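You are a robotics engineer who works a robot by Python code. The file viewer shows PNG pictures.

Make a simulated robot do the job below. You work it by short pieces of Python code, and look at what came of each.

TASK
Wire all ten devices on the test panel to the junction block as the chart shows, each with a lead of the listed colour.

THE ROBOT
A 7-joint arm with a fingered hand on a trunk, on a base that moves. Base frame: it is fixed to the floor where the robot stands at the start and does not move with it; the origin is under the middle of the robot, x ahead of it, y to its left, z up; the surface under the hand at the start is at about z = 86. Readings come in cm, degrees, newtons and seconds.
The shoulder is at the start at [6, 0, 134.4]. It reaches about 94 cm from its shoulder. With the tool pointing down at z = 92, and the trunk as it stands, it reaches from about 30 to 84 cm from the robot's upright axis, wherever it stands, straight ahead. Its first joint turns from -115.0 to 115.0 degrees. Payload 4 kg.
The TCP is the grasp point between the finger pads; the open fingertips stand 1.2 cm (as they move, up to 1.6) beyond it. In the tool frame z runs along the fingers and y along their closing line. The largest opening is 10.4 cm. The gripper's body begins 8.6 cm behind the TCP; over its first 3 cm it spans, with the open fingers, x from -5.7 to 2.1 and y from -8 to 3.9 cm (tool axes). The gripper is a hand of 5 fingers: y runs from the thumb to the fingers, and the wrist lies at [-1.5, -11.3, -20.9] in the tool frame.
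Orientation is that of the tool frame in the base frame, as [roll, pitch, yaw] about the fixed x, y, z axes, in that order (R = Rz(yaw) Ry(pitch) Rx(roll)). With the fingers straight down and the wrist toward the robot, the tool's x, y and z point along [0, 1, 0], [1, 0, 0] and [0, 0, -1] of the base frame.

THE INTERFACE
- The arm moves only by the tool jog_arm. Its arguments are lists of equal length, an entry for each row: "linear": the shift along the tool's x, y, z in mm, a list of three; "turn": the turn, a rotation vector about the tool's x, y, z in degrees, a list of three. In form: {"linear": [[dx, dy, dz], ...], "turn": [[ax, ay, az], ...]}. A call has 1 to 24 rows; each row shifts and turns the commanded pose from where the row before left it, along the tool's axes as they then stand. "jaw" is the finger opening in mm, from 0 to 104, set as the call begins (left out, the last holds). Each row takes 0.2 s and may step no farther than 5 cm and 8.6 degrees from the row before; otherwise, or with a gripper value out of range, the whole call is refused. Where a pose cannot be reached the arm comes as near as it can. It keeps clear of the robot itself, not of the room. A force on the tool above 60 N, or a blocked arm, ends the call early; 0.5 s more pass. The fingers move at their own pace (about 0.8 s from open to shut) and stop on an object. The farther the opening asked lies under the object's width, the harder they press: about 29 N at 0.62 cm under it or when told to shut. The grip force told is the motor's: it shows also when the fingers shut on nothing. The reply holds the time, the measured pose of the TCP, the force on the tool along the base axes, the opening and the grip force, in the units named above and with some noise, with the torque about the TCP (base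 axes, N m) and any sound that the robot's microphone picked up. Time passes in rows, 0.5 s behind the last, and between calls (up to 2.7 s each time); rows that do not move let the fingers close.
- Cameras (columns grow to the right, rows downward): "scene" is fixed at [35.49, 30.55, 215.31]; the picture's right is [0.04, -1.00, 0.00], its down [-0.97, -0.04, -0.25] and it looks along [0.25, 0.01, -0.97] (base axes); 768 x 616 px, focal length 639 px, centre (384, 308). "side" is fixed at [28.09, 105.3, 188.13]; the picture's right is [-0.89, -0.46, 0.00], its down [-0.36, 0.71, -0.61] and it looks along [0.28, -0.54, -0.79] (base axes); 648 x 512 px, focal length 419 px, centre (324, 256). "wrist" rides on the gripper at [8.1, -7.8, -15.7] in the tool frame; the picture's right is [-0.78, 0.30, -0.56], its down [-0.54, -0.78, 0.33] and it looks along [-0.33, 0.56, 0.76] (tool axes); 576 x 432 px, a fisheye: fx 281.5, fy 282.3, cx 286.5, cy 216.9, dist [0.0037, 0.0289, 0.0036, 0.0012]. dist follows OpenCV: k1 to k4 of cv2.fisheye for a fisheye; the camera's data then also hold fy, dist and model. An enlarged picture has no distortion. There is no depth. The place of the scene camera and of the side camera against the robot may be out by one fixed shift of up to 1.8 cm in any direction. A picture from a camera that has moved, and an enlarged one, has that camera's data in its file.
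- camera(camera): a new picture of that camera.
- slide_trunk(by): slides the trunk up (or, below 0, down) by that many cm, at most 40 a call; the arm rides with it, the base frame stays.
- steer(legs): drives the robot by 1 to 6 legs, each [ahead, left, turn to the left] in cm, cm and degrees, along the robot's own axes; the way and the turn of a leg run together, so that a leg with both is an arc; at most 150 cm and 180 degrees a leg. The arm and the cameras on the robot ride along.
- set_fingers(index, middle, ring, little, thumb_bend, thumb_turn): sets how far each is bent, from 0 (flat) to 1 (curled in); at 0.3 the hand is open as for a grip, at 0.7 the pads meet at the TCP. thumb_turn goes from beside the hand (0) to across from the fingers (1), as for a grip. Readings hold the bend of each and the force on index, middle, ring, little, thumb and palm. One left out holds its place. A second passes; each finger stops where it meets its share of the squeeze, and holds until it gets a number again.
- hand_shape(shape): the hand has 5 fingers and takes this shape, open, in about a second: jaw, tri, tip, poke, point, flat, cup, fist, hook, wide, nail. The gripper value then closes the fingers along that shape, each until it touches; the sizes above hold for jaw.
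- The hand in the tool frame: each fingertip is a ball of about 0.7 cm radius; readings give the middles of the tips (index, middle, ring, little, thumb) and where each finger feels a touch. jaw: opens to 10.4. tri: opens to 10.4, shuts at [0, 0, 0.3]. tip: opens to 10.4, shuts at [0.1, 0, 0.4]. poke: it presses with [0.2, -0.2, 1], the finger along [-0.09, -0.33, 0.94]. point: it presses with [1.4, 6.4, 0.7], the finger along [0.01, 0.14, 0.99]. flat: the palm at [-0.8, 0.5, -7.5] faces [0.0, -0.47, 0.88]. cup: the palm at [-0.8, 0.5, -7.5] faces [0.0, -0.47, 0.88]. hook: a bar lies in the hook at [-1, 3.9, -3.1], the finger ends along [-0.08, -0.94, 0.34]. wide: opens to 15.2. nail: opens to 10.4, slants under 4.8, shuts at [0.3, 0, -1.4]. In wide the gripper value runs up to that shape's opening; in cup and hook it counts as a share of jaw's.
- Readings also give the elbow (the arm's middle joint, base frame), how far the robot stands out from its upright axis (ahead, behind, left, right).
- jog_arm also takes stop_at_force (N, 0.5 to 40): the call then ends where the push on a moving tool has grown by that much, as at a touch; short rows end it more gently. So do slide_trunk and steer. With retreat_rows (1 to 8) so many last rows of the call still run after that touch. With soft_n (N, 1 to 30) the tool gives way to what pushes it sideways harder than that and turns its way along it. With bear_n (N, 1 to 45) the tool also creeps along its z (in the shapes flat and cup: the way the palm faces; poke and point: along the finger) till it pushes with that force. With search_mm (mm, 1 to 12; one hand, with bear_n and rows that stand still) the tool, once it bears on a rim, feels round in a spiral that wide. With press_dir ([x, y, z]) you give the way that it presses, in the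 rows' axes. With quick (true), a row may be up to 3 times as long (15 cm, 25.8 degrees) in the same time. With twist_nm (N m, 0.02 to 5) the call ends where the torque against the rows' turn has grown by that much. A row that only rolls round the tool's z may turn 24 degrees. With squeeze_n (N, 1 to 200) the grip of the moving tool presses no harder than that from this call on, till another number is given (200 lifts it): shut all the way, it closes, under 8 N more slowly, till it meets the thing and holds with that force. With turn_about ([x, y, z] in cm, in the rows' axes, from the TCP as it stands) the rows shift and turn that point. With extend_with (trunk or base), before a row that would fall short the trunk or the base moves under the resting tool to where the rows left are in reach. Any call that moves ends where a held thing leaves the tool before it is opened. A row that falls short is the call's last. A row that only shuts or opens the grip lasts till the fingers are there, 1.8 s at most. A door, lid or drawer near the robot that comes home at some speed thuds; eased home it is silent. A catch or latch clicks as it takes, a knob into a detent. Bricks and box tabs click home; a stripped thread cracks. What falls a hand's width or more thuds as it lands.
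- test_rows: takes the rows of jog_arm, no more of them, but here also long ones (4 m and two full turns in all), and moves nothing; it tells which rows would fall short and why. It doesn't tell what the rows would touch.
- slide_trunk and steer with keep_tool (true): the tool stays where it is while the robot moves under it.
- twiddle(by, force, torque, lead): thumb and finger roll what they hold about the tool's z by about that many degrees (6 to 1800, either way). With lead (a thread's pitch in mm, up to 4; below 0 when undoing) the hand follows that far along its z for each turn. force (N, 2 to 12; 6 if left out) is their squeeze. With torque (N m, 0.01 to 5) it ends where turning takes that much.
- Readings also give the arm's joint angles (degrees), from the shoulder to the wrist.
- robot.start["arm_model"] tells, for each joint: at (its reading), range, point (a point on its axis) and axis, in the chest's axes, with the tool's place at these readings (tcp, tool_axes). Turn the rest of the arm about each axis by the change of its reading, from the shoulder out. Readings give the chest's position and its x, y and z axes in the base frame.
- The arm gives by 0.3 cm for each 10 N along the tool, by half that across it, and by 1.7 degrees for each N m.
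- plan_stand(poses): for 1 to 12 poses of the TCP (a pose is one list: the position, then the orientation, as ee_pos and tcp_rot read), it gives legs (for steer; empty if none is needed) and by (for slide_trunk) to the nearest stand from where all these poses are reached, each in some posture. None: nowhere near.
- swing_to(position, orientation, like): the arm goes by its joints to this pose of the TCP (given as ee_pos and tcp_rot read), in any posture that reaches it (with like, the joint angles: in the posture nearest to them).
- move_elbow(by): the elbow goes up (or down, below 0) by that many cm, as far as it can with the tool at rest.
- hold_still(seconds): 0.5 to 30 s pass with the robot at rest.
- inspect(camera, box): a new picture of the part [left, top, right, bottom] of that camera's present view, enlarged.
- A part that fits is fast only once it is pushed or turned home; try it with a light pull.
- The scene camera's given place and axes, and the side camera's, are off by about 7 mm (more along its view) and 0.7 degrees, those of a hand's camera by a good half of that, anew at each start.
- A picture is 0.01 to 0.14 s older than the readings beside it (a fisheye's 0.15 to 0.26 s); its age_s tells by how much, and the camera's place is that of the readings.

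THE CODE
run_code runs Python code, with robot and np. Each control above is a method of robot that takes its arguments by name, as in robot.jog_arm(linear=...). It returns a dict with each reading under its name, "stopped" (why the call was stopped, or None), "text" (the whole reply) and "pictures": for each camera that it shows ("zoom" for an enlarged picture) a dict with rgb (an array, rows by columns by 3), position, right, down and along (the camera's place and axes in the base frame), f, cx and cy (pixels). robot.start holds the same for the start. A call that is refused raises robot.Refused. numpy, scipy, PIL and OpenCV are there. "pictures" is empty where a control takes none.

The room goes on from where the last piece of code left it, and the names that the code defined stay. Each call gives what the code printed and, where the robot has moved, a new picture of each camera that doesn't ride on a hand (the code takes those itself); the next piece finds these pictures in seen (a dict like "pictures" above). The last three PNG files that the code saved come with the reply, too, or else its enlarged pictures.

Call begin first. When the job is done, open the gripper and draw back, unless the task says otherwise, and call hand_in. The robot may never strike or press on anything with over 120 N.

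Request:
begin()

```text
The code runs in /workdir/runs/start0.
t: 0.0
ee_pos: [68.88, -15.34, 114.15]
tcp_rot: [-179.9, 0.0, 90.0]
wrist_force: [0.5, 0.0, -0.3]
ft_torque: [0.0, -0.01, -0.03]
gripper_width: 10.36
finger_force: 0.1
shape: jaw
bend: [0.3, 0.3, 0.3, 0.3, 0.3, 0.97]
finger forces: [0.0, 0.1, 0.0, 0.0, 0.1, 0.0]
fingertips: [[0.63, 5.81, 0.37], [-1.06, 5.9, 0.52], [-2.77, 5.96, -0.02], [-4.32, 5.65, -1.83], [0.02, -5.85, 0.14]]
joint angles: [39.5, 54.9, 34.8, 79.3, -38.9, 19.5, 6.8]
elbow: [28.0, -18.19, 154.52]
trunk travel left (down, up): [-92.4, 6.6]
robot x, y, heading: [0.27, -0.08, 0.1]
stands out: [76.4, 27.6, 27.6, 27.6]
chest position: [0.18, 0.04, 134.51]
chest axes: [[1.0, 0.0, -0.0019], [0.0, 1.0, 0.0003], [0.0019, -0.0003, 1.0]]
at 0 s; pictures: scene, side
```

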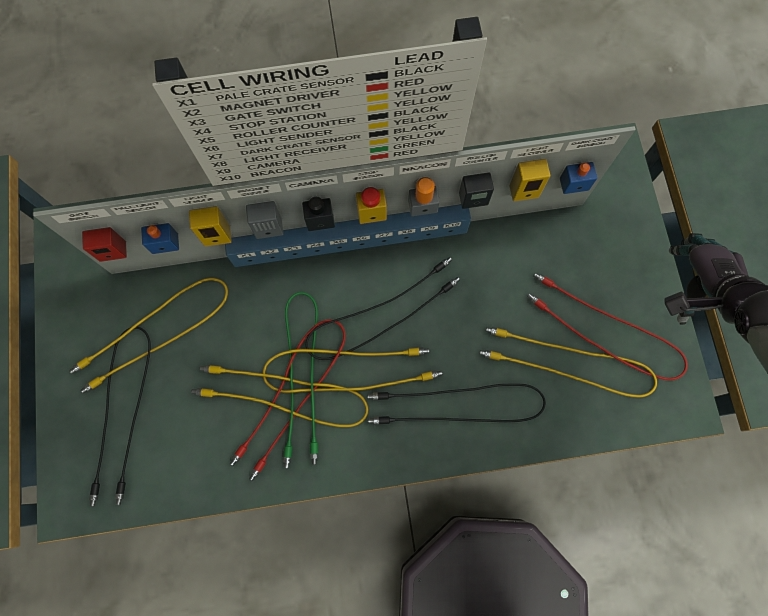

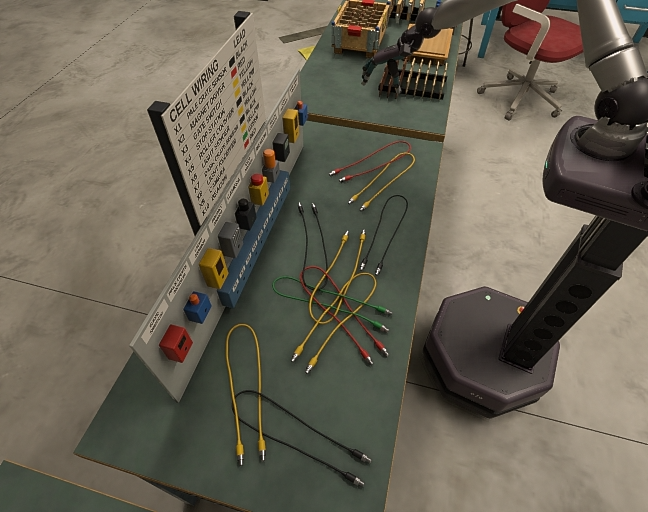

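```python
import numpy as np, cv2, json
from PIL import Image
print({k:v for k,v in robot.start.items() if k not in ('pictures','text')})
r=robot.inspect(camera='scene',box=[150,20,500,200]); Image.fromarray(r['pictures']['zoom']['rgb']).save('a.png')
print({k:v for k,v in r['pictures']['zoom'].items() if k!='rgb'}, r['pictures']['zoom']['rgb'].shape)
r=robot.inspect(camera='scene',box=[30,150,350,300]); Image.fromarray(r['pictures']['zoom']['rgb']).save('b.png')
r=robot.inspect(camera='scene',box=[330,110,650,270]); Image.fromarray(r['pictures']['zoom']['rgb']).save('c.png')
```

```text
{'stopped': None, 't': 0.0, 'ee_pos': [68.88, -15.34, 114.15], 'tcp_rot': [-179.9, 0.0, 90.0], 'wrist_force': [0.5, 0.0, -0.3], 'ft_torque': [0.0, -0.01, -0.03], 'gripper_width': 10.36, 'finger_force': 0.1, 'shape': 'jaw', 'bend': [0.3, 0.3, 0.3, 0.3, 0.3, 0.97], 'finger forces': [0.0, 0.1, 0.0, 0.0, 0.1, 0.0], 'fingertips': [[0.63, 5.81, 0.37], [-1.06, 5.9, 0.52], [-2.77, 5.96, -0.02], [-4.32, 5.65, -1.83], [0.02, -5.85, 0.14]], 'joint angles': [39.5, 54.9, 34.8, 79.3, -38.9, 19.5, 6.8], 'elbow': [28.0, -18.19, 154.52], 'trunk travel left (down, up)': [-92.4, 6.6], 'robot x, y, heading': [0.27, -0.08, 0.1], 'stands out': [76.4, 27.6, 27.6, 27.6], 'chest position': [0.18, 0.04, 134.51], 'chest axes': [[1.0, 0.0, -0.0019], [0.0, 1.0, 0.0003], [0.0019, -0.0003, 1.0]], 'arm_model': {'at': [39.52, 54.89, 34.77, 79.26, -38.94, 19.48, 6.78], 'range': [[-112.0, 112.0], [-18.0, 155.0], [-147.0, 147.0], [2.0, 152.0], [-164.0, 164.0], [-115.0, 115.0], [-172.0, 172.0]], 'point': [[5.77, 0.03, -9.98], [5.75, 0.03, 0.02], [12.36, -5.43, 6.08], [27.8, -18.18, 20.2], [37.13, -17.74, 14.02], [56.96, -16.79, 0.9], [61.19, -16.79, -4.68]], 'axis': [[0.0019, -0.0003, -1.0], [0.6363, 0.7714, 0.001], [0.6299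, -0.5204, 0.5765], [0.2688, 0.8425, 0.4668], [0.8333, 0.0397, -0.5514], [-0.0946, 0.9929, -0.0715], [0.6039, 0.0001, -0.7971]], 'slides': [False, False, False, False, False, False, False], 'tcp': [68.36, -15.29, -19.99], 'tool_axes': [[-0.0005, 1.0, -0.0003], [1.0, 0.0005, 0.0026], [0.0026, -0.0003, -1.0]]}}
{'position': array([ 35.49,  30.55, 215.31]), 'right': array([ 0.042 , -0.9991,  0.    ]), 'down': array([-0.9664, -0.0406, -0.2539]), 'along': array([ 0.2536,  0.0107, -0.9672]), 'f': 1401.7, 'cx': 513.5, 'cy': 675.8, 'age_s': 0.051} (616, 768, 3)
at 0 s; pictures: a.png, b.png, c.png
```

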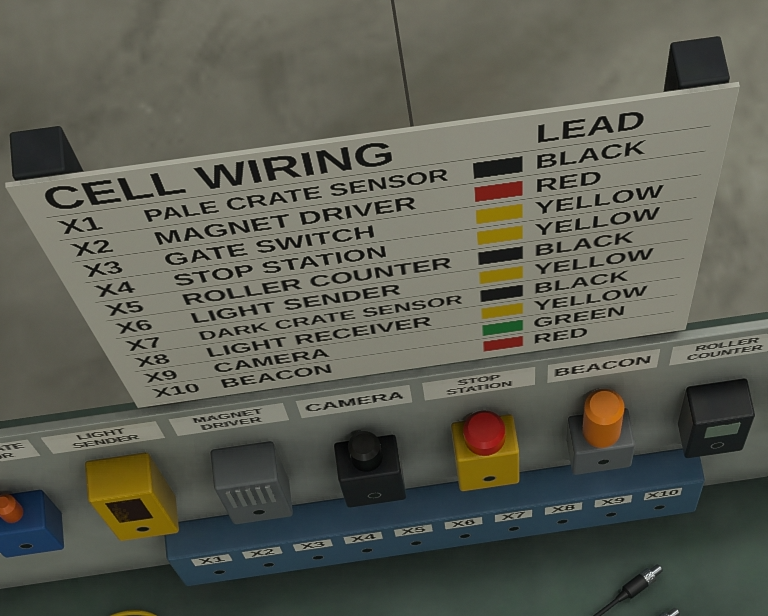

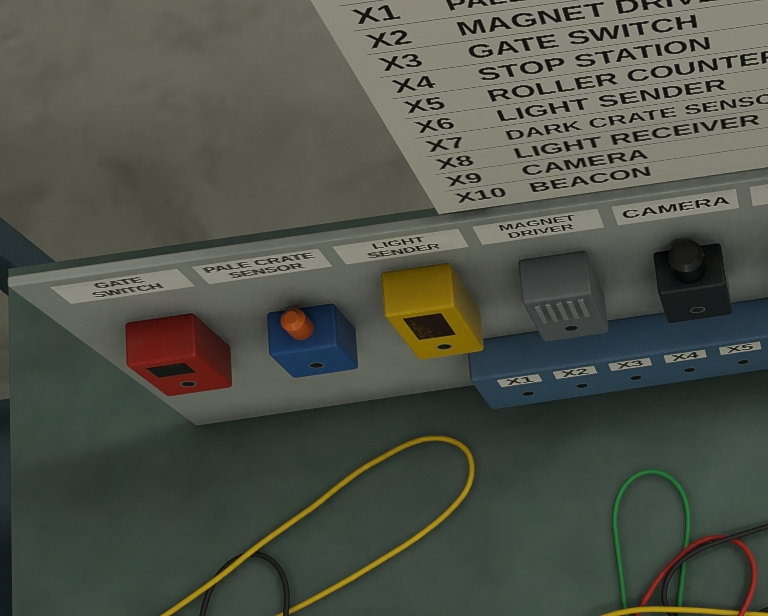

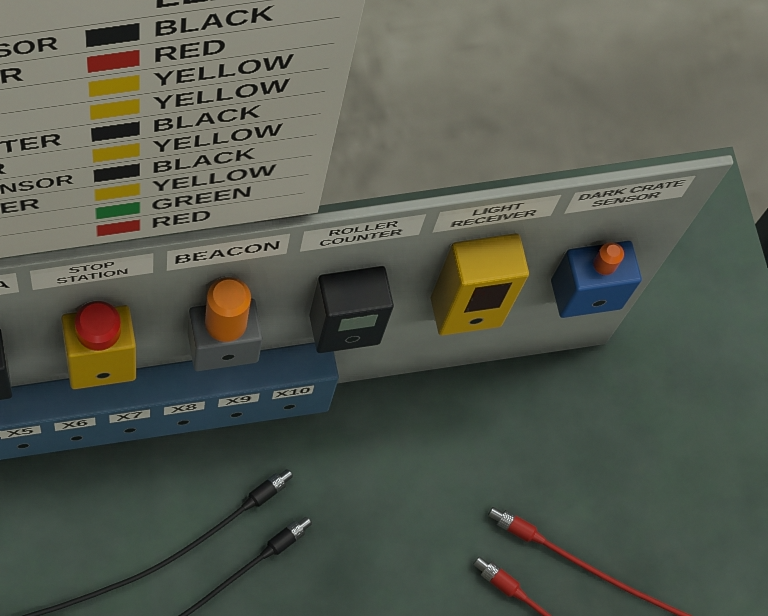

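```python
def save(r,name,key='zoom'):
    Image.fromarray(r['pictures'][key]['rgb']).save(name)
r=robot.inspect(camera='scene',box=[215,420,345,500]); save(r,'a.png')
r=robot.inspect(camera='side',box=[120,190,320,410]); save(r,'b.png')
r=robot.camera(camera='wrist'); print(r['pictures'].keys()); print({k:v for k,v in r['pictures']['wrist'].items() if k!='rgb'}); save(r,'c.png','wrist')
```

```text
dict_keys(['wrist'])
{'position': array([ 61.16,  -7.22, 129.7 ]), 'right': array([ 0.2977, -0.7768,  0.555 ]), 'down': array([-0.7774, -0.5347, -0.3313]), 'along': array([ 0.5541, -0.3328, -0.763 ]), 'f': 281.5, 'cx': 286.5, 'cy': 216.9, 'fy': 282.3, 'dist': array([0.0037, 0.0289, 0.0036, 0.0012]), 'model': 'fisheye', 'age_s': 0.232}
at 0 s; pictures: a.png, b.png, c.png
```

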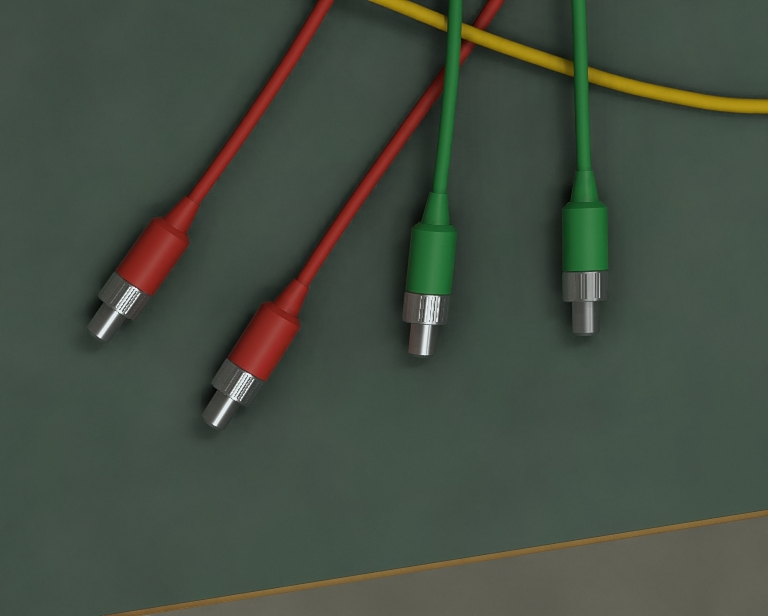

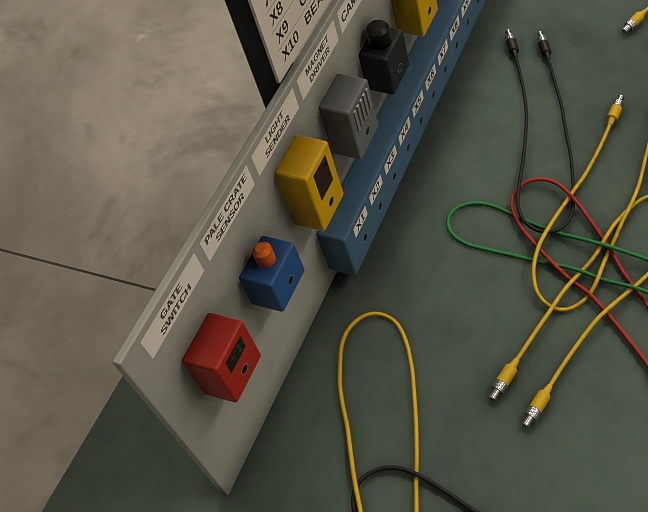

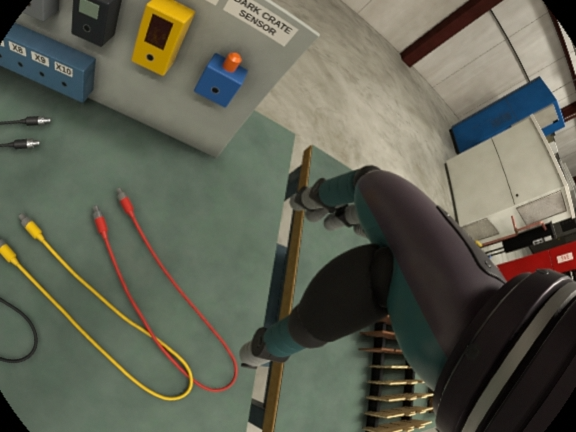

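```python
import time
from scipy.spatial.transform import Rotation as Rot
np.set_printoptions(precision=3,suppress=True,linewidth=150)
def ray(p,u,v):
    if p.get('model')=='fisheye':
        K=np.array([[p['f'],0,p['cx']],[0,p['fy'],p['cy']],[0,0,1.]])
        x=(u-p['cx'])/p['f']; y=(v-p['cy'])/p['fy']; td=np.hypot(x,y); th=td; k=p['dist']
        for i in range(20):
            g=th*(1+k[0]*th**2+k[1]*th**4+k[2]*th**6+k[3]*th**8)-td
            dg=1+3*k[0]*th**2+5*k[1]*th**4+7*k[2]*th**6+9*k[3]*th**8
            th-=g/dg
        s=np.sin(th)/max(td,1e-9)
        d=p['right']*x*s+p['down']*y*s+p['along']*np.cos(th)
    else:
        d=p['right']*(u-p['cx'])/p['f']+p['down']*(v-p['cy'])/p.get('fy',p['f'])+p['along']
    return np.array(p['position'],float),d/np.linalg.norm(d)
def proj(p,X):
    d=np.array(X,float)-p['position']; x,y,z=d@p['right'],d@p['down'],d@p['along']
    if p.get('model')=='fisheye':
        rr=np.hypot(x,y); th=np.arctan2(rr,z); k=p['dist']
        td=th*(1+k[0]*th**2+k[1]*th**4+k[2]*th**6+k[3]*th**8)
        return np.array([p['cx']+p['f']*td*x/max(rr,1e-9),p['cy']+p['fy']*td*y/max(rr,1e-9)])
    return np.array([p['cx']+p['f']*x/z,p['cy']+p.get('fy',p['f'])*y/z])
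def onz(p,u,v,z):
    o,d=ray(p,u,v); return o+d*(z-o[2])/d[2]
def tri(rays):
    A=np.zeros((3,3));b=np.zeros(3)
    for o,d in rays:
        M=np.eye(3)-np.outer(d,d);A+=M;b+=M@o
    X=np.linalg.solve(A,b)
    return X,[np.linalg.norm(np.cross(X-o,d)) for o,d in rays]
def zoom(cam,box,name=None):
    r=robot.inspect(camera=cam,box=[int(b) for b in box]); p=r['pictures']['zoom']
    if name: Image.fromarray(p['rgb']).save(name)
    return p
S0=robot.start['pictures']['scene']; D0=robot.start['pictures']['side']
z1=zoom('scene',[70,160,350,290],'a.png')
z2=zoom('scene',[340,140,620,270],'b.png')
z3=zoom('side',[150,90,330,380],'c.png')
```

```text
at 0 s; pictures: a.png, b.png, c.png
```

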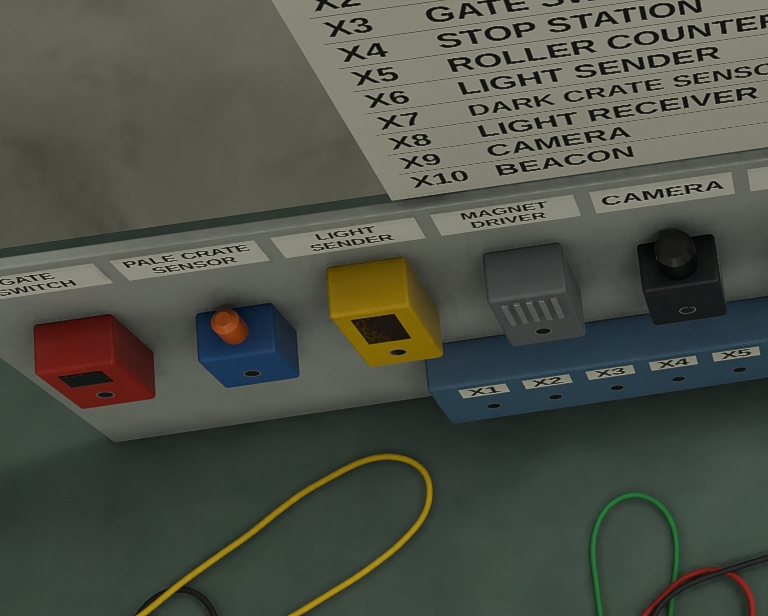

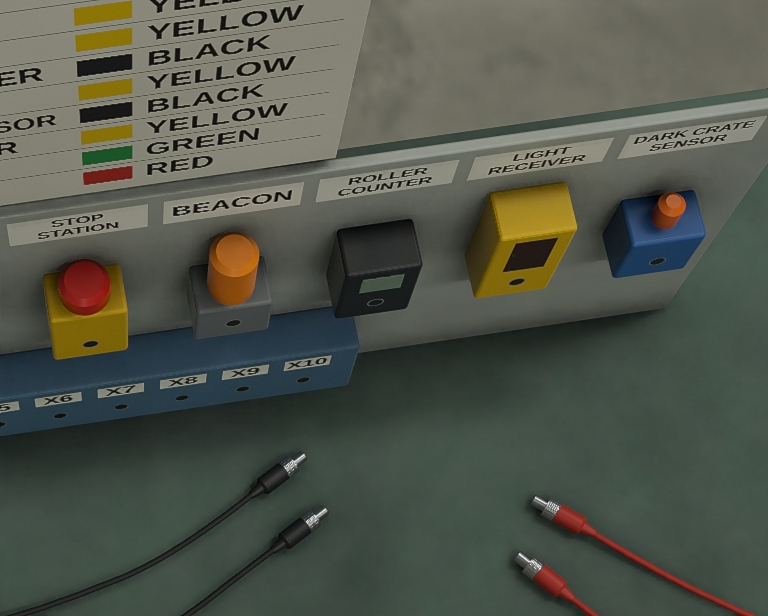

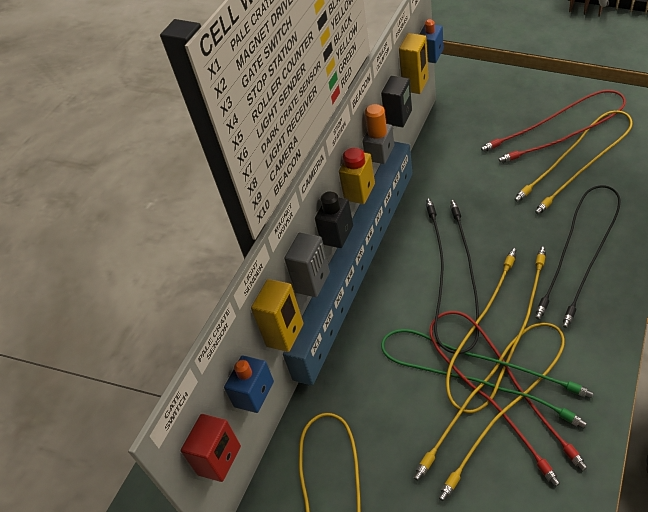

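```python
sc={'GATE':(z1,105,395),'PALE':(z1,252,373),'LSEND':(z1,398,352),'MAGNET':(z1,543,331),'CAMERA':(z1,687,310),
'X1':(z1,493,406),'X2':(z1,555,397),'X3':(z1,617,388),'X4':(z1,678,379),'X5':(z1,739,370),
'STOP':(z2,90,344),'BEACON':(z2,233,323),'ROLLER':(z2,375,302),'LRECV':(z2,516,282),'DARK':(z2,657,261),
'X6':(z2,60,416),'X7':(z2,121,407),'X8':(z2,181,398),'X9':(z2,243,389),'X10':(z2,303,380)}
z4=zoom('side',[155,260,265,370],'a.png')
z5=zoom('side',[215,170,315,270],'b.png')
z6=zoom('side',[255,90,335,190],'c.png')
```

```text
at 0 s; pictures: a.png, b.png, c.png
```

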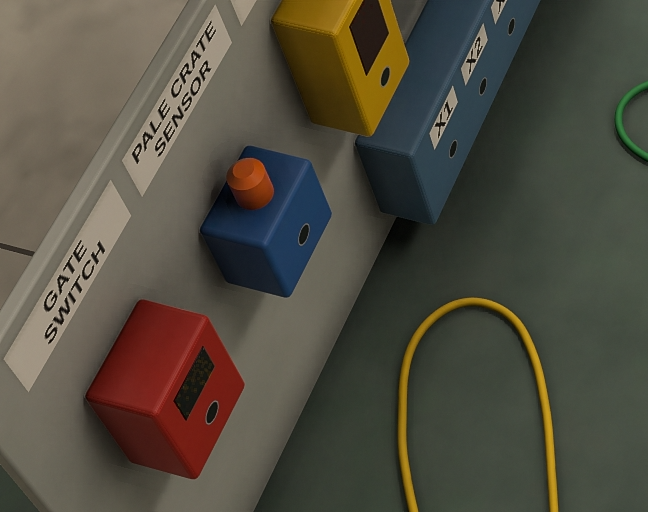

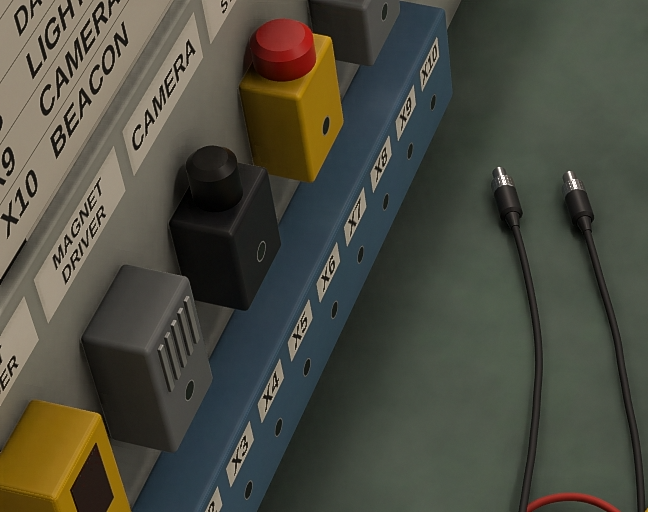

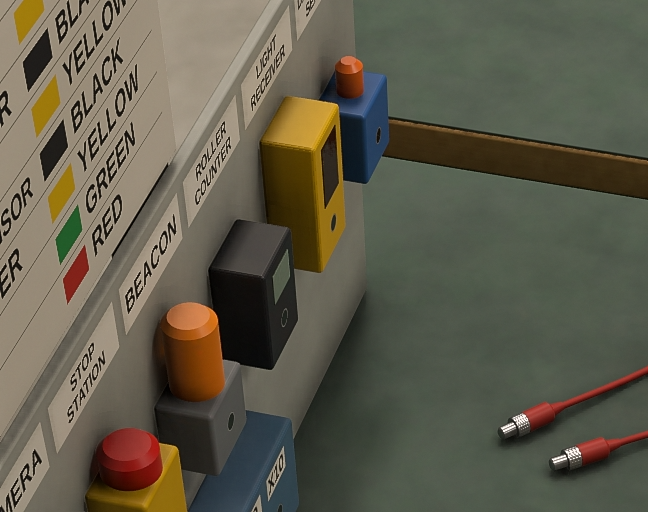

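```python
sd={'GATE':(z4,212,412),'PALE':(z4,304,234),'LSEND':(z4,385,76),'X1':(z4,453,149),'X2':(z4,483,86),'X3':(z5,248,490),
'MAGNET':(z5,190,390),'CAMERA':(z5,261,251),'STOP':(z5,326,126),'X4':(z5,278,427),'X5':(z5,307,367),'X6':(z5,334,310),'X7':(z5,361,255),'X8':(z5,386,201),'X9':(z5,410,151),'X10':(z5,433,103),
'BEACON':(z6,231,421),'ROLLER':(z6,285,317),'LRECV':(z6,333,222),'DARK':(z6,379,135)}
H0={}
for k in sd:
    X,e=tri([ray(*sc[k]),ray(*sd[k])]); H0[k]=X; print(k,X,np.round(e,2))
# plug tips
print(tri([ray(z2,303,456),ray(z5,499,168)]))
print(tri([ray(z2,326,510),ray(z5,570,172)]))
print(tri([ray(z2,533,500),ray(z6,500,434)]))
print(tri([ray(z2,517,555),ray(z6,551,465)]))
print('panel corner',tri([ray(z2,665,308),ray(z6,366,291)]))
```

```text
GATE [ 72.938  83.528 102.899] [0.27 0.27]
PALE [ 74.917  73.758 102.929] [0.27 0.27]
LSEND [ 76.877  64.002 102.967] [0.31 0.31]
X1 [77.634 60.218 89.991] [0.34 0.34]
X2 [78.558 55.606 90.002] [0.36 0.36]
X3 [79.537 51.003 89.905] [0.38 0.38]
MAGNET [ 78.827  54.254 102.959] [0.32 0.32]
CAMERA [ 80.819  44.517 102.949] [0.36 0.36]
STOP [ 82.816  34.737 102.868] [0.37 0.37]
X4 [80.443 46.432 89.957] [0.39 0.39]
X5 [81.353 41.851 89.973] [0.39 0.39]
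X6 [82.333 37.228 89.849] [0.42 0.42]
X7 [83.249 32.617 89.833] [0.41 0.41]
X8 [84.132 28.08  89.996] [0.43 0.43]
X9 [85.171 23.365 89.757] [0.45 0.45]
X10 [86.128 18.785 89.688] [0.45 0.45]
BEACON [ 84.831  24.927 102.845] [0.4 0.4]
ROLLER [ 86.839  15.107 102.8  ] [0.4 0.4]
LRECV [ 88.884   5.284 102.697] [0.47 0.47]
DARK [ 90.937  -4.65  102.558] [0.45 0.45]
(array([81.605, 18.277, 85.257]), [np.float64(0.5160611710114855), np.float64(0.5160611710114963)])
(array([77.234, 16.41 , 85.229]), [np.float64(0.4931345931793155), np.float64(0.4931345931793289)])
(array([79.009,  0.189, 84.651]), [np.float64(0.5825427293700194), np.float64(0.5825427293700229)])
(array([74.388,  1.514, 84.727]), [np.float64(0.5178021610170753), np.float64(0.5178021610170821)])
panel corner (array([ 96.328, -11.205,  83.166]), [np.float64(0.5316569126784937), np.float64(0.5316569126784905)])
at 0 s; pictures: none, as the robot has not moved
```

```python
A0=np.radians(11.5)
U=np.array([np.cos(A0),np.sin(A0),0]); V=np.array([-np.sin(A0),np.cos(A0),0]); W=np.array([0,0,1.])
def uvw(X): X=np.array(X); return np.array([X@U,X@V,X[2]])
def xyz(u,v,w): return U*u+V*v+W*w
for k in H0: print(k,uvw(H0[k]))
for n,px in dict(fl=(37,543),fr=(722,433),br=(635,124),bl=(34,208),t2=(742,430),t3=(20,548)).items(): print(n,uvw(onz(S0,*px,85)))
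for sh in ['tri','nail','tip']:
    r=robot.hand_shape(shape=sh); print(sh,r['fingertips'],r['bend'],r['gripper_width'])
    r=robot.jog_arm(linear=[[0,0,0]]*4,turn=[[0,0,0]]*4,jaw=15); print(sh,r['fingertips'],r['bend'],r['gripper_width'])
    p=zoom('side',[340,10,450,110],f'{sh}.png')
print(r['text'])
```

```text
GATE [ 88.126  67.31  102.899]
PALE [ 88.119  57.342 102.929]
LSEND [ 88.093  47.391 102.967]
X1 [88.08  43.531 89.991]
X2 [88.067 38.828 90.002]
X3 [88.109 34.122 89.905]
MAGNET [ 88.061  37.449 102.959]
CAMERA [ 88.072  27.511 102.949]
STOP [ 88.079  17.529 102.868]
X4 [88.085 29.462 89.957]
X5 [88.064 24.792 89.973]
X6 [88.102 20.066 89.849]
X7 [88.081 15.365 89.833]
X8 [88.041 10.743 89.996]
X9 [88.119  5.916 89.757]
X10 [88.144  1.237 89.688]
BEACON [ 88.098   7.514 102.845]
ROLLER [ 88.108  -2.509 102.8  ]
LRECV [ 88.153 -12.543 102.697]
DARK [ 88.185 -22.686 102.558]
fl [39.041 90.748 85.   ]
fr [ 38.322 -45.392  85.   ]
br [108.446 -45.946  85.   ]
bl [109.257  89.881  85.   ]
t2 [ 38.26 -49.53  85.  ]
t3 [38.643 93.991 85.   ]
tri [[0.88, 5.81, 0.2], [-0.82, 5.88, 0.36], [-2.48, -0.83, -5.03], [-3.57, -0.89, -5.62], [0.02, -5.85, 0.14]] [0.31, 0.3, 0.92, 0.92, 0.3, 0.97] 10.19
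tri [[0.9, 1.48, 0.4], [-0.79, 1.42, 0.42], [-2.49, -0.73, -5.43], [-3.53, -0.83, -6.16], [-0.04, -1.54, 0.28]] [0.64, 0.64, 0.95, 0.96, 0.64, 1.0] 1.6
nail [[-0.03, 5.92, 0.21], [-0.89, -0.33, -4.48], [-2.49, -0.73, -5.43], [-3.53, -0.83, -6.16], [0.05, -5.93, 0.09]] [0.31, 0.91, 0.95, 0.96, 0.35, 0.98] 9.04
nail [[0.25, 1.55, -1.39], [-0.85, -0.35, -4.74], [-2.49, -0.73, -5.43], [-3.53, -0.83, -6.16], [0.15, -1.47, -1.51]] [0.73, 0.93, 0.95, 0.96, 0.5, 1.0] 1.53
tip [[-0.04, 5.71, 0.27], [-0.85, -0.35, -4.74], [-2.49, -0.73, -5.43], [-3.53, -0.83, -6.16], [0.1, -5.81, 0.2]] [0.32, 0.93, 0.95, 0.96, 0.34, 0.98] 9.3
tip [[0.03, 1.36, 0.44], [-0.85, -0.35, -4.74], [-2.49, -0.73, -5.43], [-3.7, -0.79, -6.21], [-0.07, -1.55, 0.3]] [0.64, 0.93, 0.95, 0.96, 0.66, 1.0] 1.23
t: 10.7
ee_pos: [68.76, -15.3, 114.25]
tcp_rot: [-179.9, 0.0, 90.0]
wrist_force: [0.1, -0.2, -0.9]
mean force: [0.08, 0.01, -0.08]
ft_torque: [0.0, 0.01, 0.03]
gripper_width: 1.23
finger_force: 0.1
shape: tip
bend: [0.64, 0.93, 0.95, 0.96, 0.66, 1.0]
finger forces: [0.0, 0.0, 0.1, 0.0, 0.1, 0.0]
fingertips: [[0.03, 1.36, 0.44], [-0.85, -0.35, -4.74], [-2.49, -0.73, -5.43], [-3.7, -0.79, -6.21], [-0.07, -1.55, 0.3]]
joint angles: [39.6, 54.7, 34.8, 79.5, -38.9, 19.5, 6.8]
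elbow: [28.13, -18.07, 154.46]
joints allow a turn about the tool's z of: [130.0, -90.0]
trunk travel left (down, up): [-92.4, 6.6]
robot x, y, heading: [0.27, -0.08, 0.1]
stands out: [72.9, 27.6, 27.6, 27.6]
chest position: [0.18, 0.04, 134.51]
chest axes: [[1.0, 0.0, -0.0018], [0.0, 1.0, 0.0003], [0.0018, -0.0003, 1.0]]
at 11 s; pictures: scene, side, tri.png, nail.png, tip.png
```

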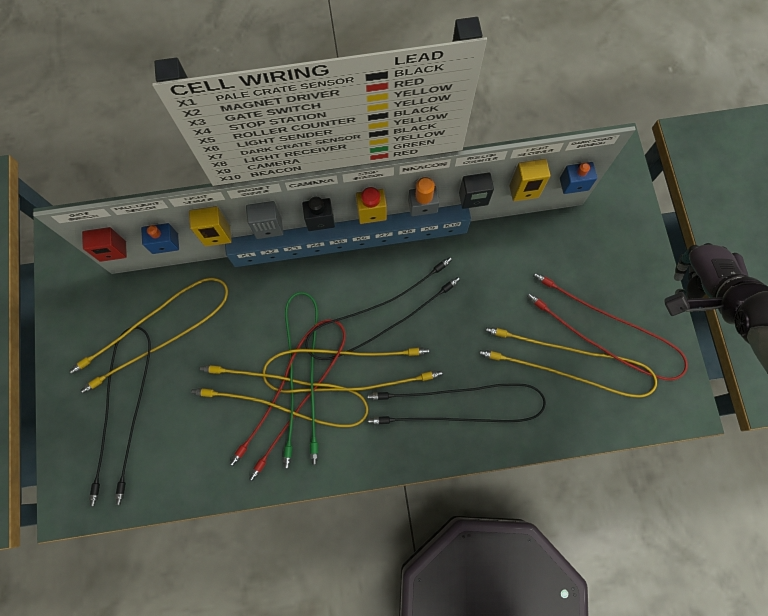

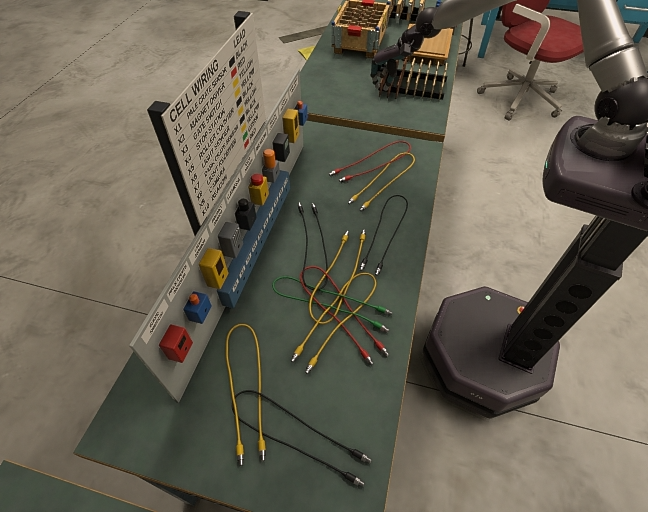

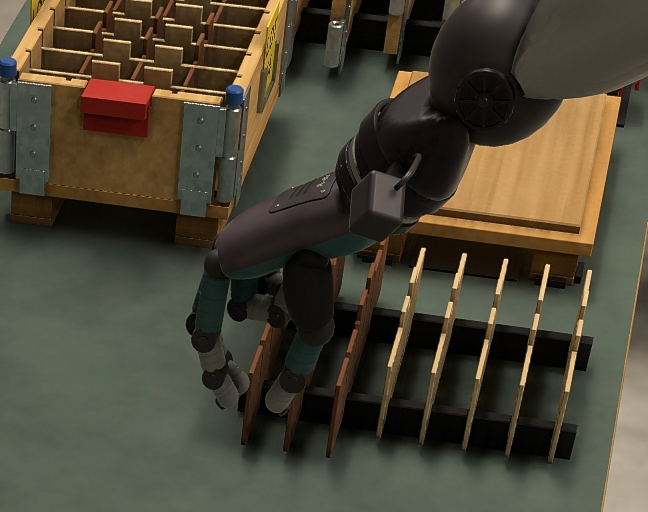

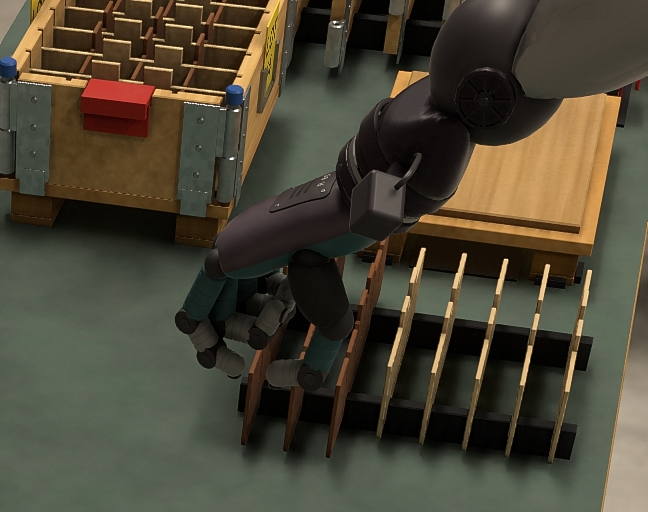

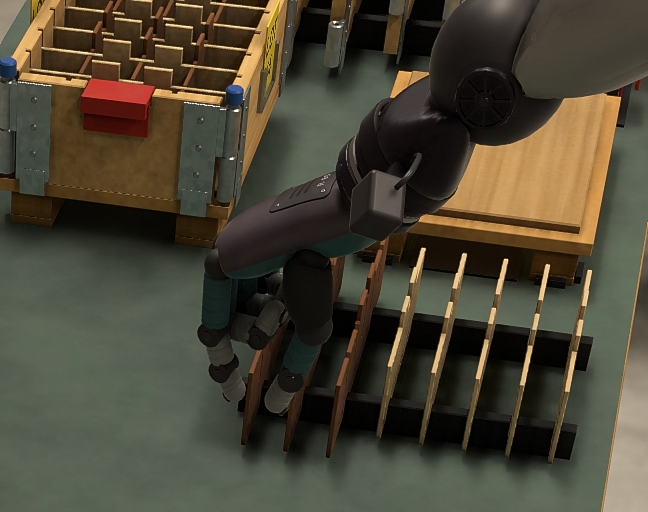

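```python
AM=robot.start['arm_model']
q_at=np.array(AM['at']); QR=np.array(AM['range']); PT=np.array(AM['point']); AX=np.array(AM['axis']); AX/=np.linalg.norm(AX,axis=1)[:,None]
T0=np.eye(4); _R=np.array(AM['tool_axes']).T; _u,_s,_v=np.linalg.svd(_R); T0[:3,:3]=_u@_v; T0[:3,3]=AM['tcp']
def fk(q,full=False):
    T=np.eye(4); pts=[];axs=[]
    for i in range(7):
        pts.append(T[:3,:3]@PT[i]+T[:3,3]); axs.append(T[:3,:3]@AX[i])
        R=Rot.from_rotvec(AX[i]*np.radians(q[i]-q_at[i])).as_matrix()
        Ti=np.eye(4);Ti[:3,:3]=R;Ti[:3,3]=PT[i]-R@PT[i]
        T=T@Ti
    T=T@T0
    return (T,np.array(pts),np.array(axs)) if full else T
def RofE(e): return Rot.from_euler('xyz',e,degrees=True).as_matrix()
def EofR(R): return Rot.from_matrix(R).as_euler('xyz',degrees=True)
LAST={}
def upd(r):
    if 'ee_pos' in r: LAST.clear(); LAST.update({k:v for k,v in r.items() if k!='pictures'})
    return r
def pose(r=None):
    r=r or LAST
    return np.array(r['ee_pos'],float),RofE(r['tcp_rot'])
def chest(r=None):
    r=r or LAST
    T=np.eye(4); R=np.array(r['chest axes']).T; a,b,c=np.linalg.svd(R); T[:3,:3]=a@c; T[:3,3]=r['chest position']; return T
upd(r)
print(chest()@fk(LAST['joint angles']), pose())
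p=zoom('scene',[180,270,450,490],'a.png')
p=zoom('scene',[250,305,380,435],'b.png')
p=zoom('scene',[50,260,250,520],'c.png')
```

```text
[[ -0.001   1.     -0.     68.389]
 [  1.      0.001   0.    -15.216]
 [  0.     -0.     -1.    114.454]
 [  0.      0.      0.      1.   ]] (array([ 68.76, -15.3 , 114.25]), array([[ 0.   ,  1.   , -0.002],
       [ 1.   , -0.   ,  0.   ],
       [ 0.   , -0.002, -1.   ]]))
at 11 s; pictures: a.png, b.png, c.png
```

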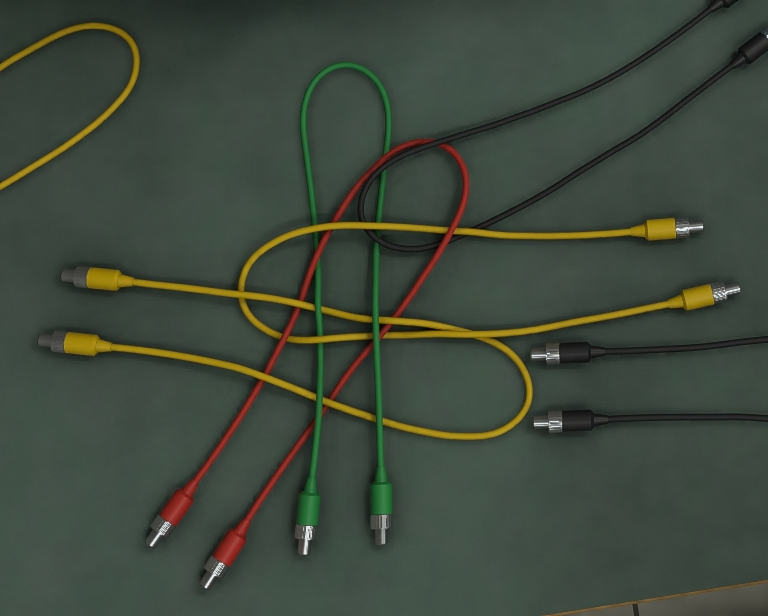

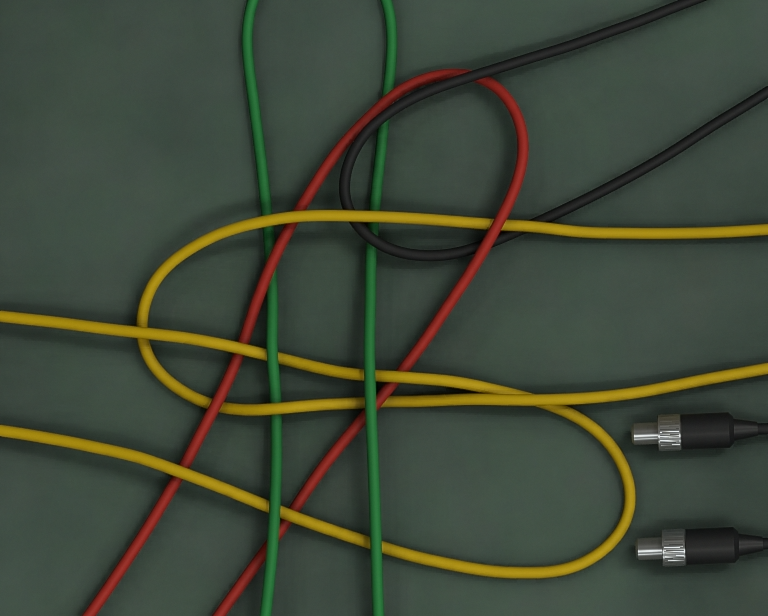

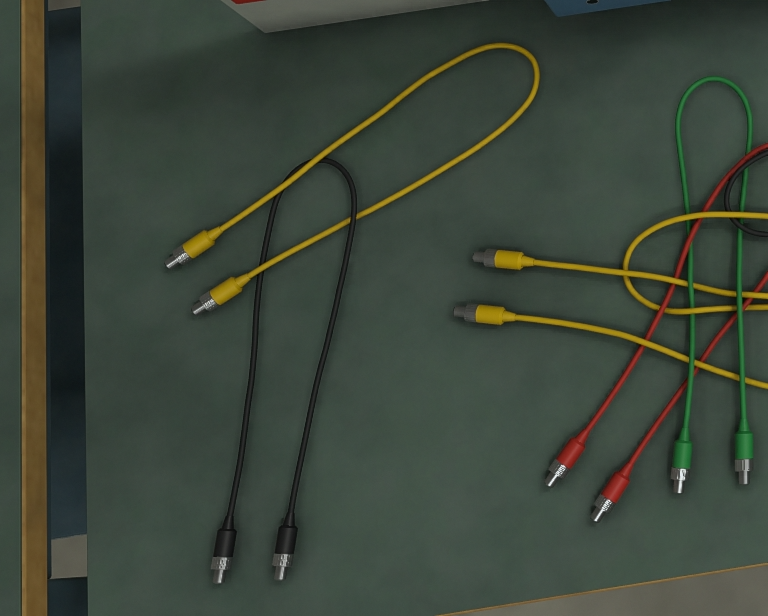

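```python
def Rg(psi,th=40,mode='P',roll=0,pitch=0):
    a=np.radians(psi); t=np.radians(th+pitch)
    d=U*np.cos(a)+V*np.sin(a)
    z=d*np.sin(t)-W*np.cos(t); x=d*np.cos(t)+W*np.sin(t)
    if mode=='N': x=-x
    R=np.array([x,np.cross(z,x),z]).T
    return Rot.from_rotvec(d*np.radians(roll)).as_matrix()@R
def rows_to(p0,R0,wps,step=3.0,astep=6.0):
    L=[];Tn=[]
    for p1,R1 in wps:
        p1=np.array(p1,float)
        rv=Rot.from_matrix(R0.T@R1).as_rotvec()
        n=int(max(1,np.ceil(np.linalg.norm(p1-p0)/step-1e-9),np.ceil(np.degrees(np.linalg.norm(rv))/astep-1e-9)))
        for i in range(n):
            Ri=R0@Rot.from_rotvec(rv*i/n).as_matrix()
            L.append((Ri.T@(p1-p0)/n*10).tolist()); Tn.append(np.degrees(rv/n).tolist())
        p0,R0=p1,R1
    return L,Tn
def jog(L,Tn,**kw):
    r=upd(robot.jog_arm(linear=L,turn=Tn,**kw)); return r
def still(n=2,**kw): return jog([[0,0,0]]*n,[[0,0,0]]*n,**kw)
def path(wps,step=3.0,astep=6.0,**kw):
    p0,R0=pose(); L,Tn=rows_to(p0,R0,wps,step,astep)
    for i in range(0,len(L),24):
        r=jog(L[i:i+24],Tn[i:i+24],**kw)
        if r['stopped']: print('STOPPED:',r['stopped']); break
    return r
def err(p,R):
    p0,R0=pose(); return np.linalg.norm(p0-p),np.degrees(np.linalg.norm(Rot.from_matrix(R0.T@R).as_rotvec()))
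def move(p,R=None,step=3.0,astep=6.0,**kw):
    if R is None: R=pose()[1]
    r=path([(p,R)],step,astep,**kw)
    e=err(p,R)
    if (e[0]>0.5 or e[1]>2) and not r['stopped']: print('move err',np.round(e,2),[l for l in r['text'].split('\n') if 'short' in l or 'reach' in l])
    return r
def test(wps):
    p0,R0=pose(); L,Tn=rows_to(p0,R0,wps,1e3,170)
    return robot.test_rows(linear=L,turn=Tn)['text']
def base_uv():
    x,y,h=LAST['robot x, y, heading']; return uvw([x,y,0])[:2],h
def drive(u,v,head=11.5,**kw):
    x,y,h=LAST['robot x, y, heading']; t=xyz(u,v,0); d=t[:2]-[x,y]
    if abs(head-h)>1.0:
        upd(robot.steer(legs=[[0,0,head-h]],**kw)); x,y,h=LAST['robot x, y, heading']; d=t[:2]-[x,y]
    c,s=np.cos(np.radians(h)),np.sin(np.radians(h))
    r=upd(robot.steer(legs=[[float(c*d[0]+s*d[1]),float(-s*d[0]+c*d[1]),0]],**kw))
    if r['stopped']: print('STOPPED',r['stopped'])
    return r
def st():
    p,R=pose(); print('tcp',uvw(p),'rot',LAST['tcp_rot'],'q',LAST['joint angles'],'F',LAST['wrist_force'],'w',LAST['gripper_width'],'base',base_uv(),'elb',uvw(LAST['elbow']))
r=move([55,-10,114]); st()
r=drive(8,5); st(); print(r['text'])
```

```text
tcp [ 51.757 -20.674 114.06 ] rot [180.0, 0.0, 90.0] q [34.5, 35.0, 21.1, 112.1, -37.1, -0.6, 16.5] F [0.6, -0.1, -0.7] w 1.3 base (array([ 0.249, -0.132]), 0.1) elb [ 20.229 -15.535 163.31 ]
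tcp [ 62.554  -5.124 114.08 ] rot [-179.9, 0.0, 101.5] q [34.7, 34.9, 21.3, 112.2, -37.1, -0.5, 16.5] F [-0.5, 0.0, -0.5] w 1.3 base (array([7.781, 5.04 ]), 11.5) elb [ 30.356  -6.941 162.94 ]
t: 15.3
ee_pos: [62.32, 7.45, 114.08]
tcp_rot: [-179.9, 0.0, 101.5]
wrist_force: [-0.5, 0.0, -0.5]
ft_torque: [0.02, -0.01, -0.06]
gripper_width: 1.3
finger_force: 0.0
shape: tip
bend: [0.64, 0.93, 0.95, 0.96, 0.65, 1.0]
finger forces: [0.0, 0.0, 0.1, 0.1, 0.0, 0.1]
fingertips: [[0.09, 1.37, 0.38], [-0.85, -0.35, -4.74], [-2.49, -0.73, -5.43], [-3.7, -0.79, -6.21], [-0.07, -1.55, 0.3]]
joint angles: [34.7, 34.9, 21.3, 112.2, -37.1, -0.5, 16.5]
elbow: [31.13, -0.75, 162.94]
trunk travel left (down, up): [-92.4, 6.6]
robot x, y, heading: [6.62, 6.49, 11.5]
stands out: [59.0, 27.6, 27.6, 27.6]
chest position: [6.82, 6.2, 134.52]
chest axes: [[0.9798, 0.1998, -0.0012], [-0.1998, 0.9798, 0.0], [0.0012, 0.0003, 1.0]]
at 15 s; pictures: scene, side
```

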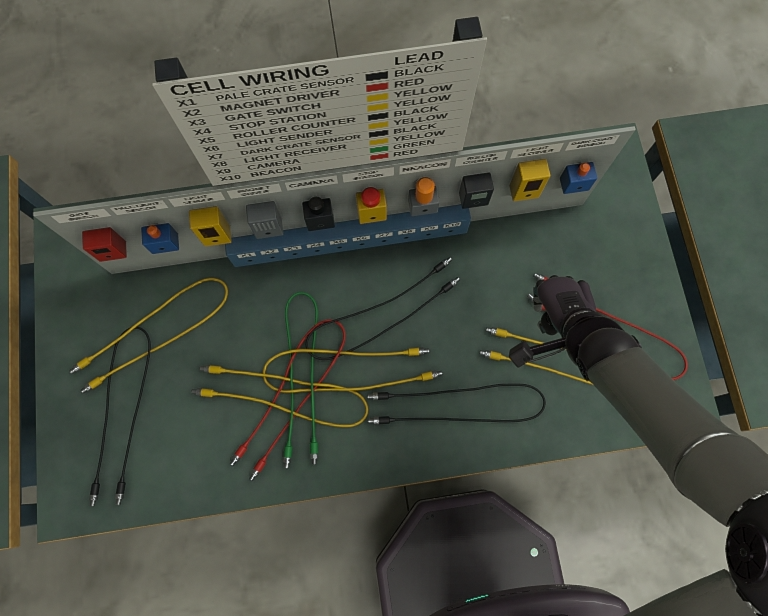

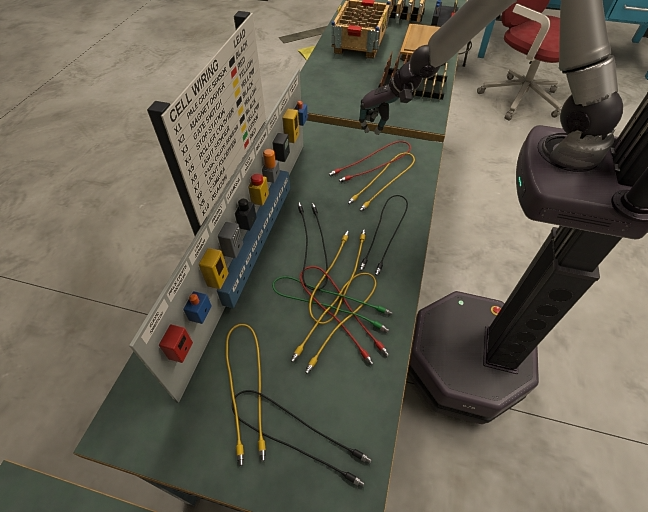

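```python
r=upd(robot.slide_trunk(by=-10,keep_tool=True)); st()
print(test([(xyz(66,0,104),Rg(0,40))]))
r=move(xyz(66,0,104),Rg(0,40)); st()
def wpic(name=None):
    r=robot.camera(camera='wrist'); p=r['pictures']['wrist']
    if name: Image.fromarray(p['rgb']).save(name)
    return p
w=wpic('a.png')
```

```text
tcp [ 62.603  -5.134 114.1  ] rot [-179.9, 0.0, 101.6] q [55.0, 27.3, 46.7, 109.4, -31.2, 17.0, 9.1] F [-0.9, 0.2, -1.0] w 1.3 base (array([7.793, 5.048]), 11.5) elb [ 22.879  -8.278 155.56 ]
every row is in reach
fingertips at the last pose, as now bent (base frame): [[65.3, 11.8, 103.6], [61.0, 12.7, 106.9], [59.2, 12.7, 106.5], [57.8, 12.5, 106.2], [64.6, 14.6, 103.6]]
tcp [ 65.948  -0.182 103.83 ] rot [-179.9, -40.0, 11.4] q [-59.3, 69.5, -64.7, 113.5, 60.8, 7.7, 74.6] F [-0.1, -0.4, -0.2] w 1.3 base (array([7.793, 5.048]), 11.5) elb [ 30.78   33.067 136.76 ]
at 22 s; pictures: scene, side, a.png
```

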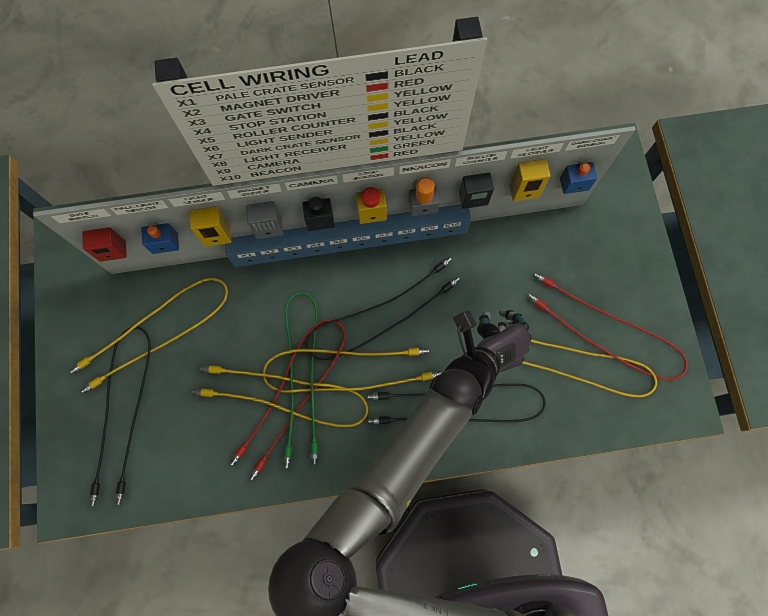

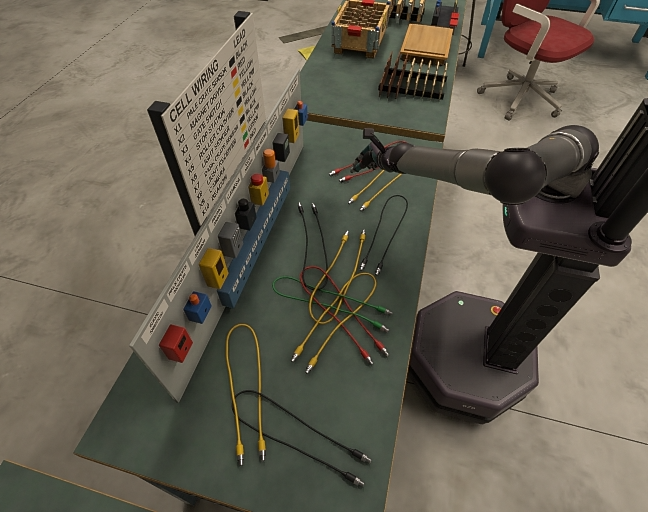

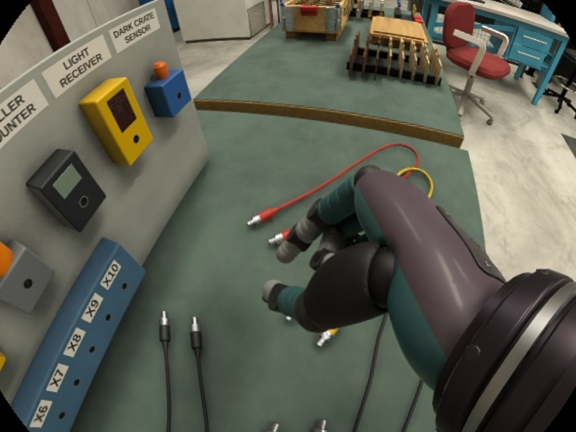

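```python
def meta(p): return {k:v for k,v in p.items() if k!='rgb'}
def zoom_at(cam,p,X,half=48):
    c=proj(p,X); h,w_=p['rgb'].shape[:2]; hy=half*h/w_
    l=int(round(np.clip(c[0]-half,0,w_-2*half))); t=int(round(np.clip(c[1]-hy,0,h-2*hy)))
    return zoom(cam,[l,t,l+2*half,t+int(round(2*hy))])
def montage(ims,name,cols=3,size=None):
    ims=[cv2.resize(i,size,interpolation=cv2.INTER_AREA) if size else i for i in ims]
    h=max(i.shape[0] for i in ims); w_=max(i.shape[1] for i in ims)
    rows=(len(ims)+cols-1)//cols; M=np.zeros((rows*h,cols*w_,3),np.uint8)
    for n,i in enumerate(ims): M[(n//cols)*h:(n//cols)*h+i.shape[0],(n%cols)*w_:(n%cols)*w_+i.shape[1]]=i
    Image.fromarray(M).save(name)
r=move(xyz(66,5,104),Rg(50,40)); st()
w=wpic('a.png')
ims=[]
for k in ['X10','X7','X4','BEACON','ROLLER','LRECV']:
    z=zoom_at('wrist',w,H0[k]+[0,0,1]); im=z['rgb'].copy(); c=proj(z,H0[k]); cv2.circle(im,(int(c[0]),int(c[1])),4,(255,0,0),1); ims.append(im)
print(meta(z),meta(w))
montage(ims,'b.png',3,(432,324))
```

```text
tcp [ 66.163   5.04  104.07 ] rot [179.9, -39.7, 61.6] q [-6.1, 39.3, -13.8, 120.7, -17.0, -33.4, 72.4] F [-0.4, -0.5, -0.5] w 1.3 base (array([7.793, 5.048]), 11.5) elb [ 35.79    7.128 151.63 ]
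{'position': array([ 55.12,  18.68, 121.22]), 'right': array([-0.196, -0.978, -0.068]), 'down': array([-0.776,  0.197, -0.599]), 'along': array([ 0.599, -0.064, -0.798]), 'f': 1398.3, 'cx': -43.9, 'cy': 1048.4, 'age_s': 0.247} {'position': array([ 55.12,  18.68, 121.22]), 'right': array([-0.196, -0.978, -0.068]), 'down': array([-0.776,  0.197, -0.599]), 'along': array([ 0.599, -0.064, -0.798]), 'f': 281.5, 'cx': 286.5, 'cy': 216.9, 'fy': 282.3, 'dist': array([0.004, 0.029, 0.004, 0.001]), 'model': 'fisheye', 'age_s': 0.247}
at 24 s; pictures: scene, side, a.png, b.png
```

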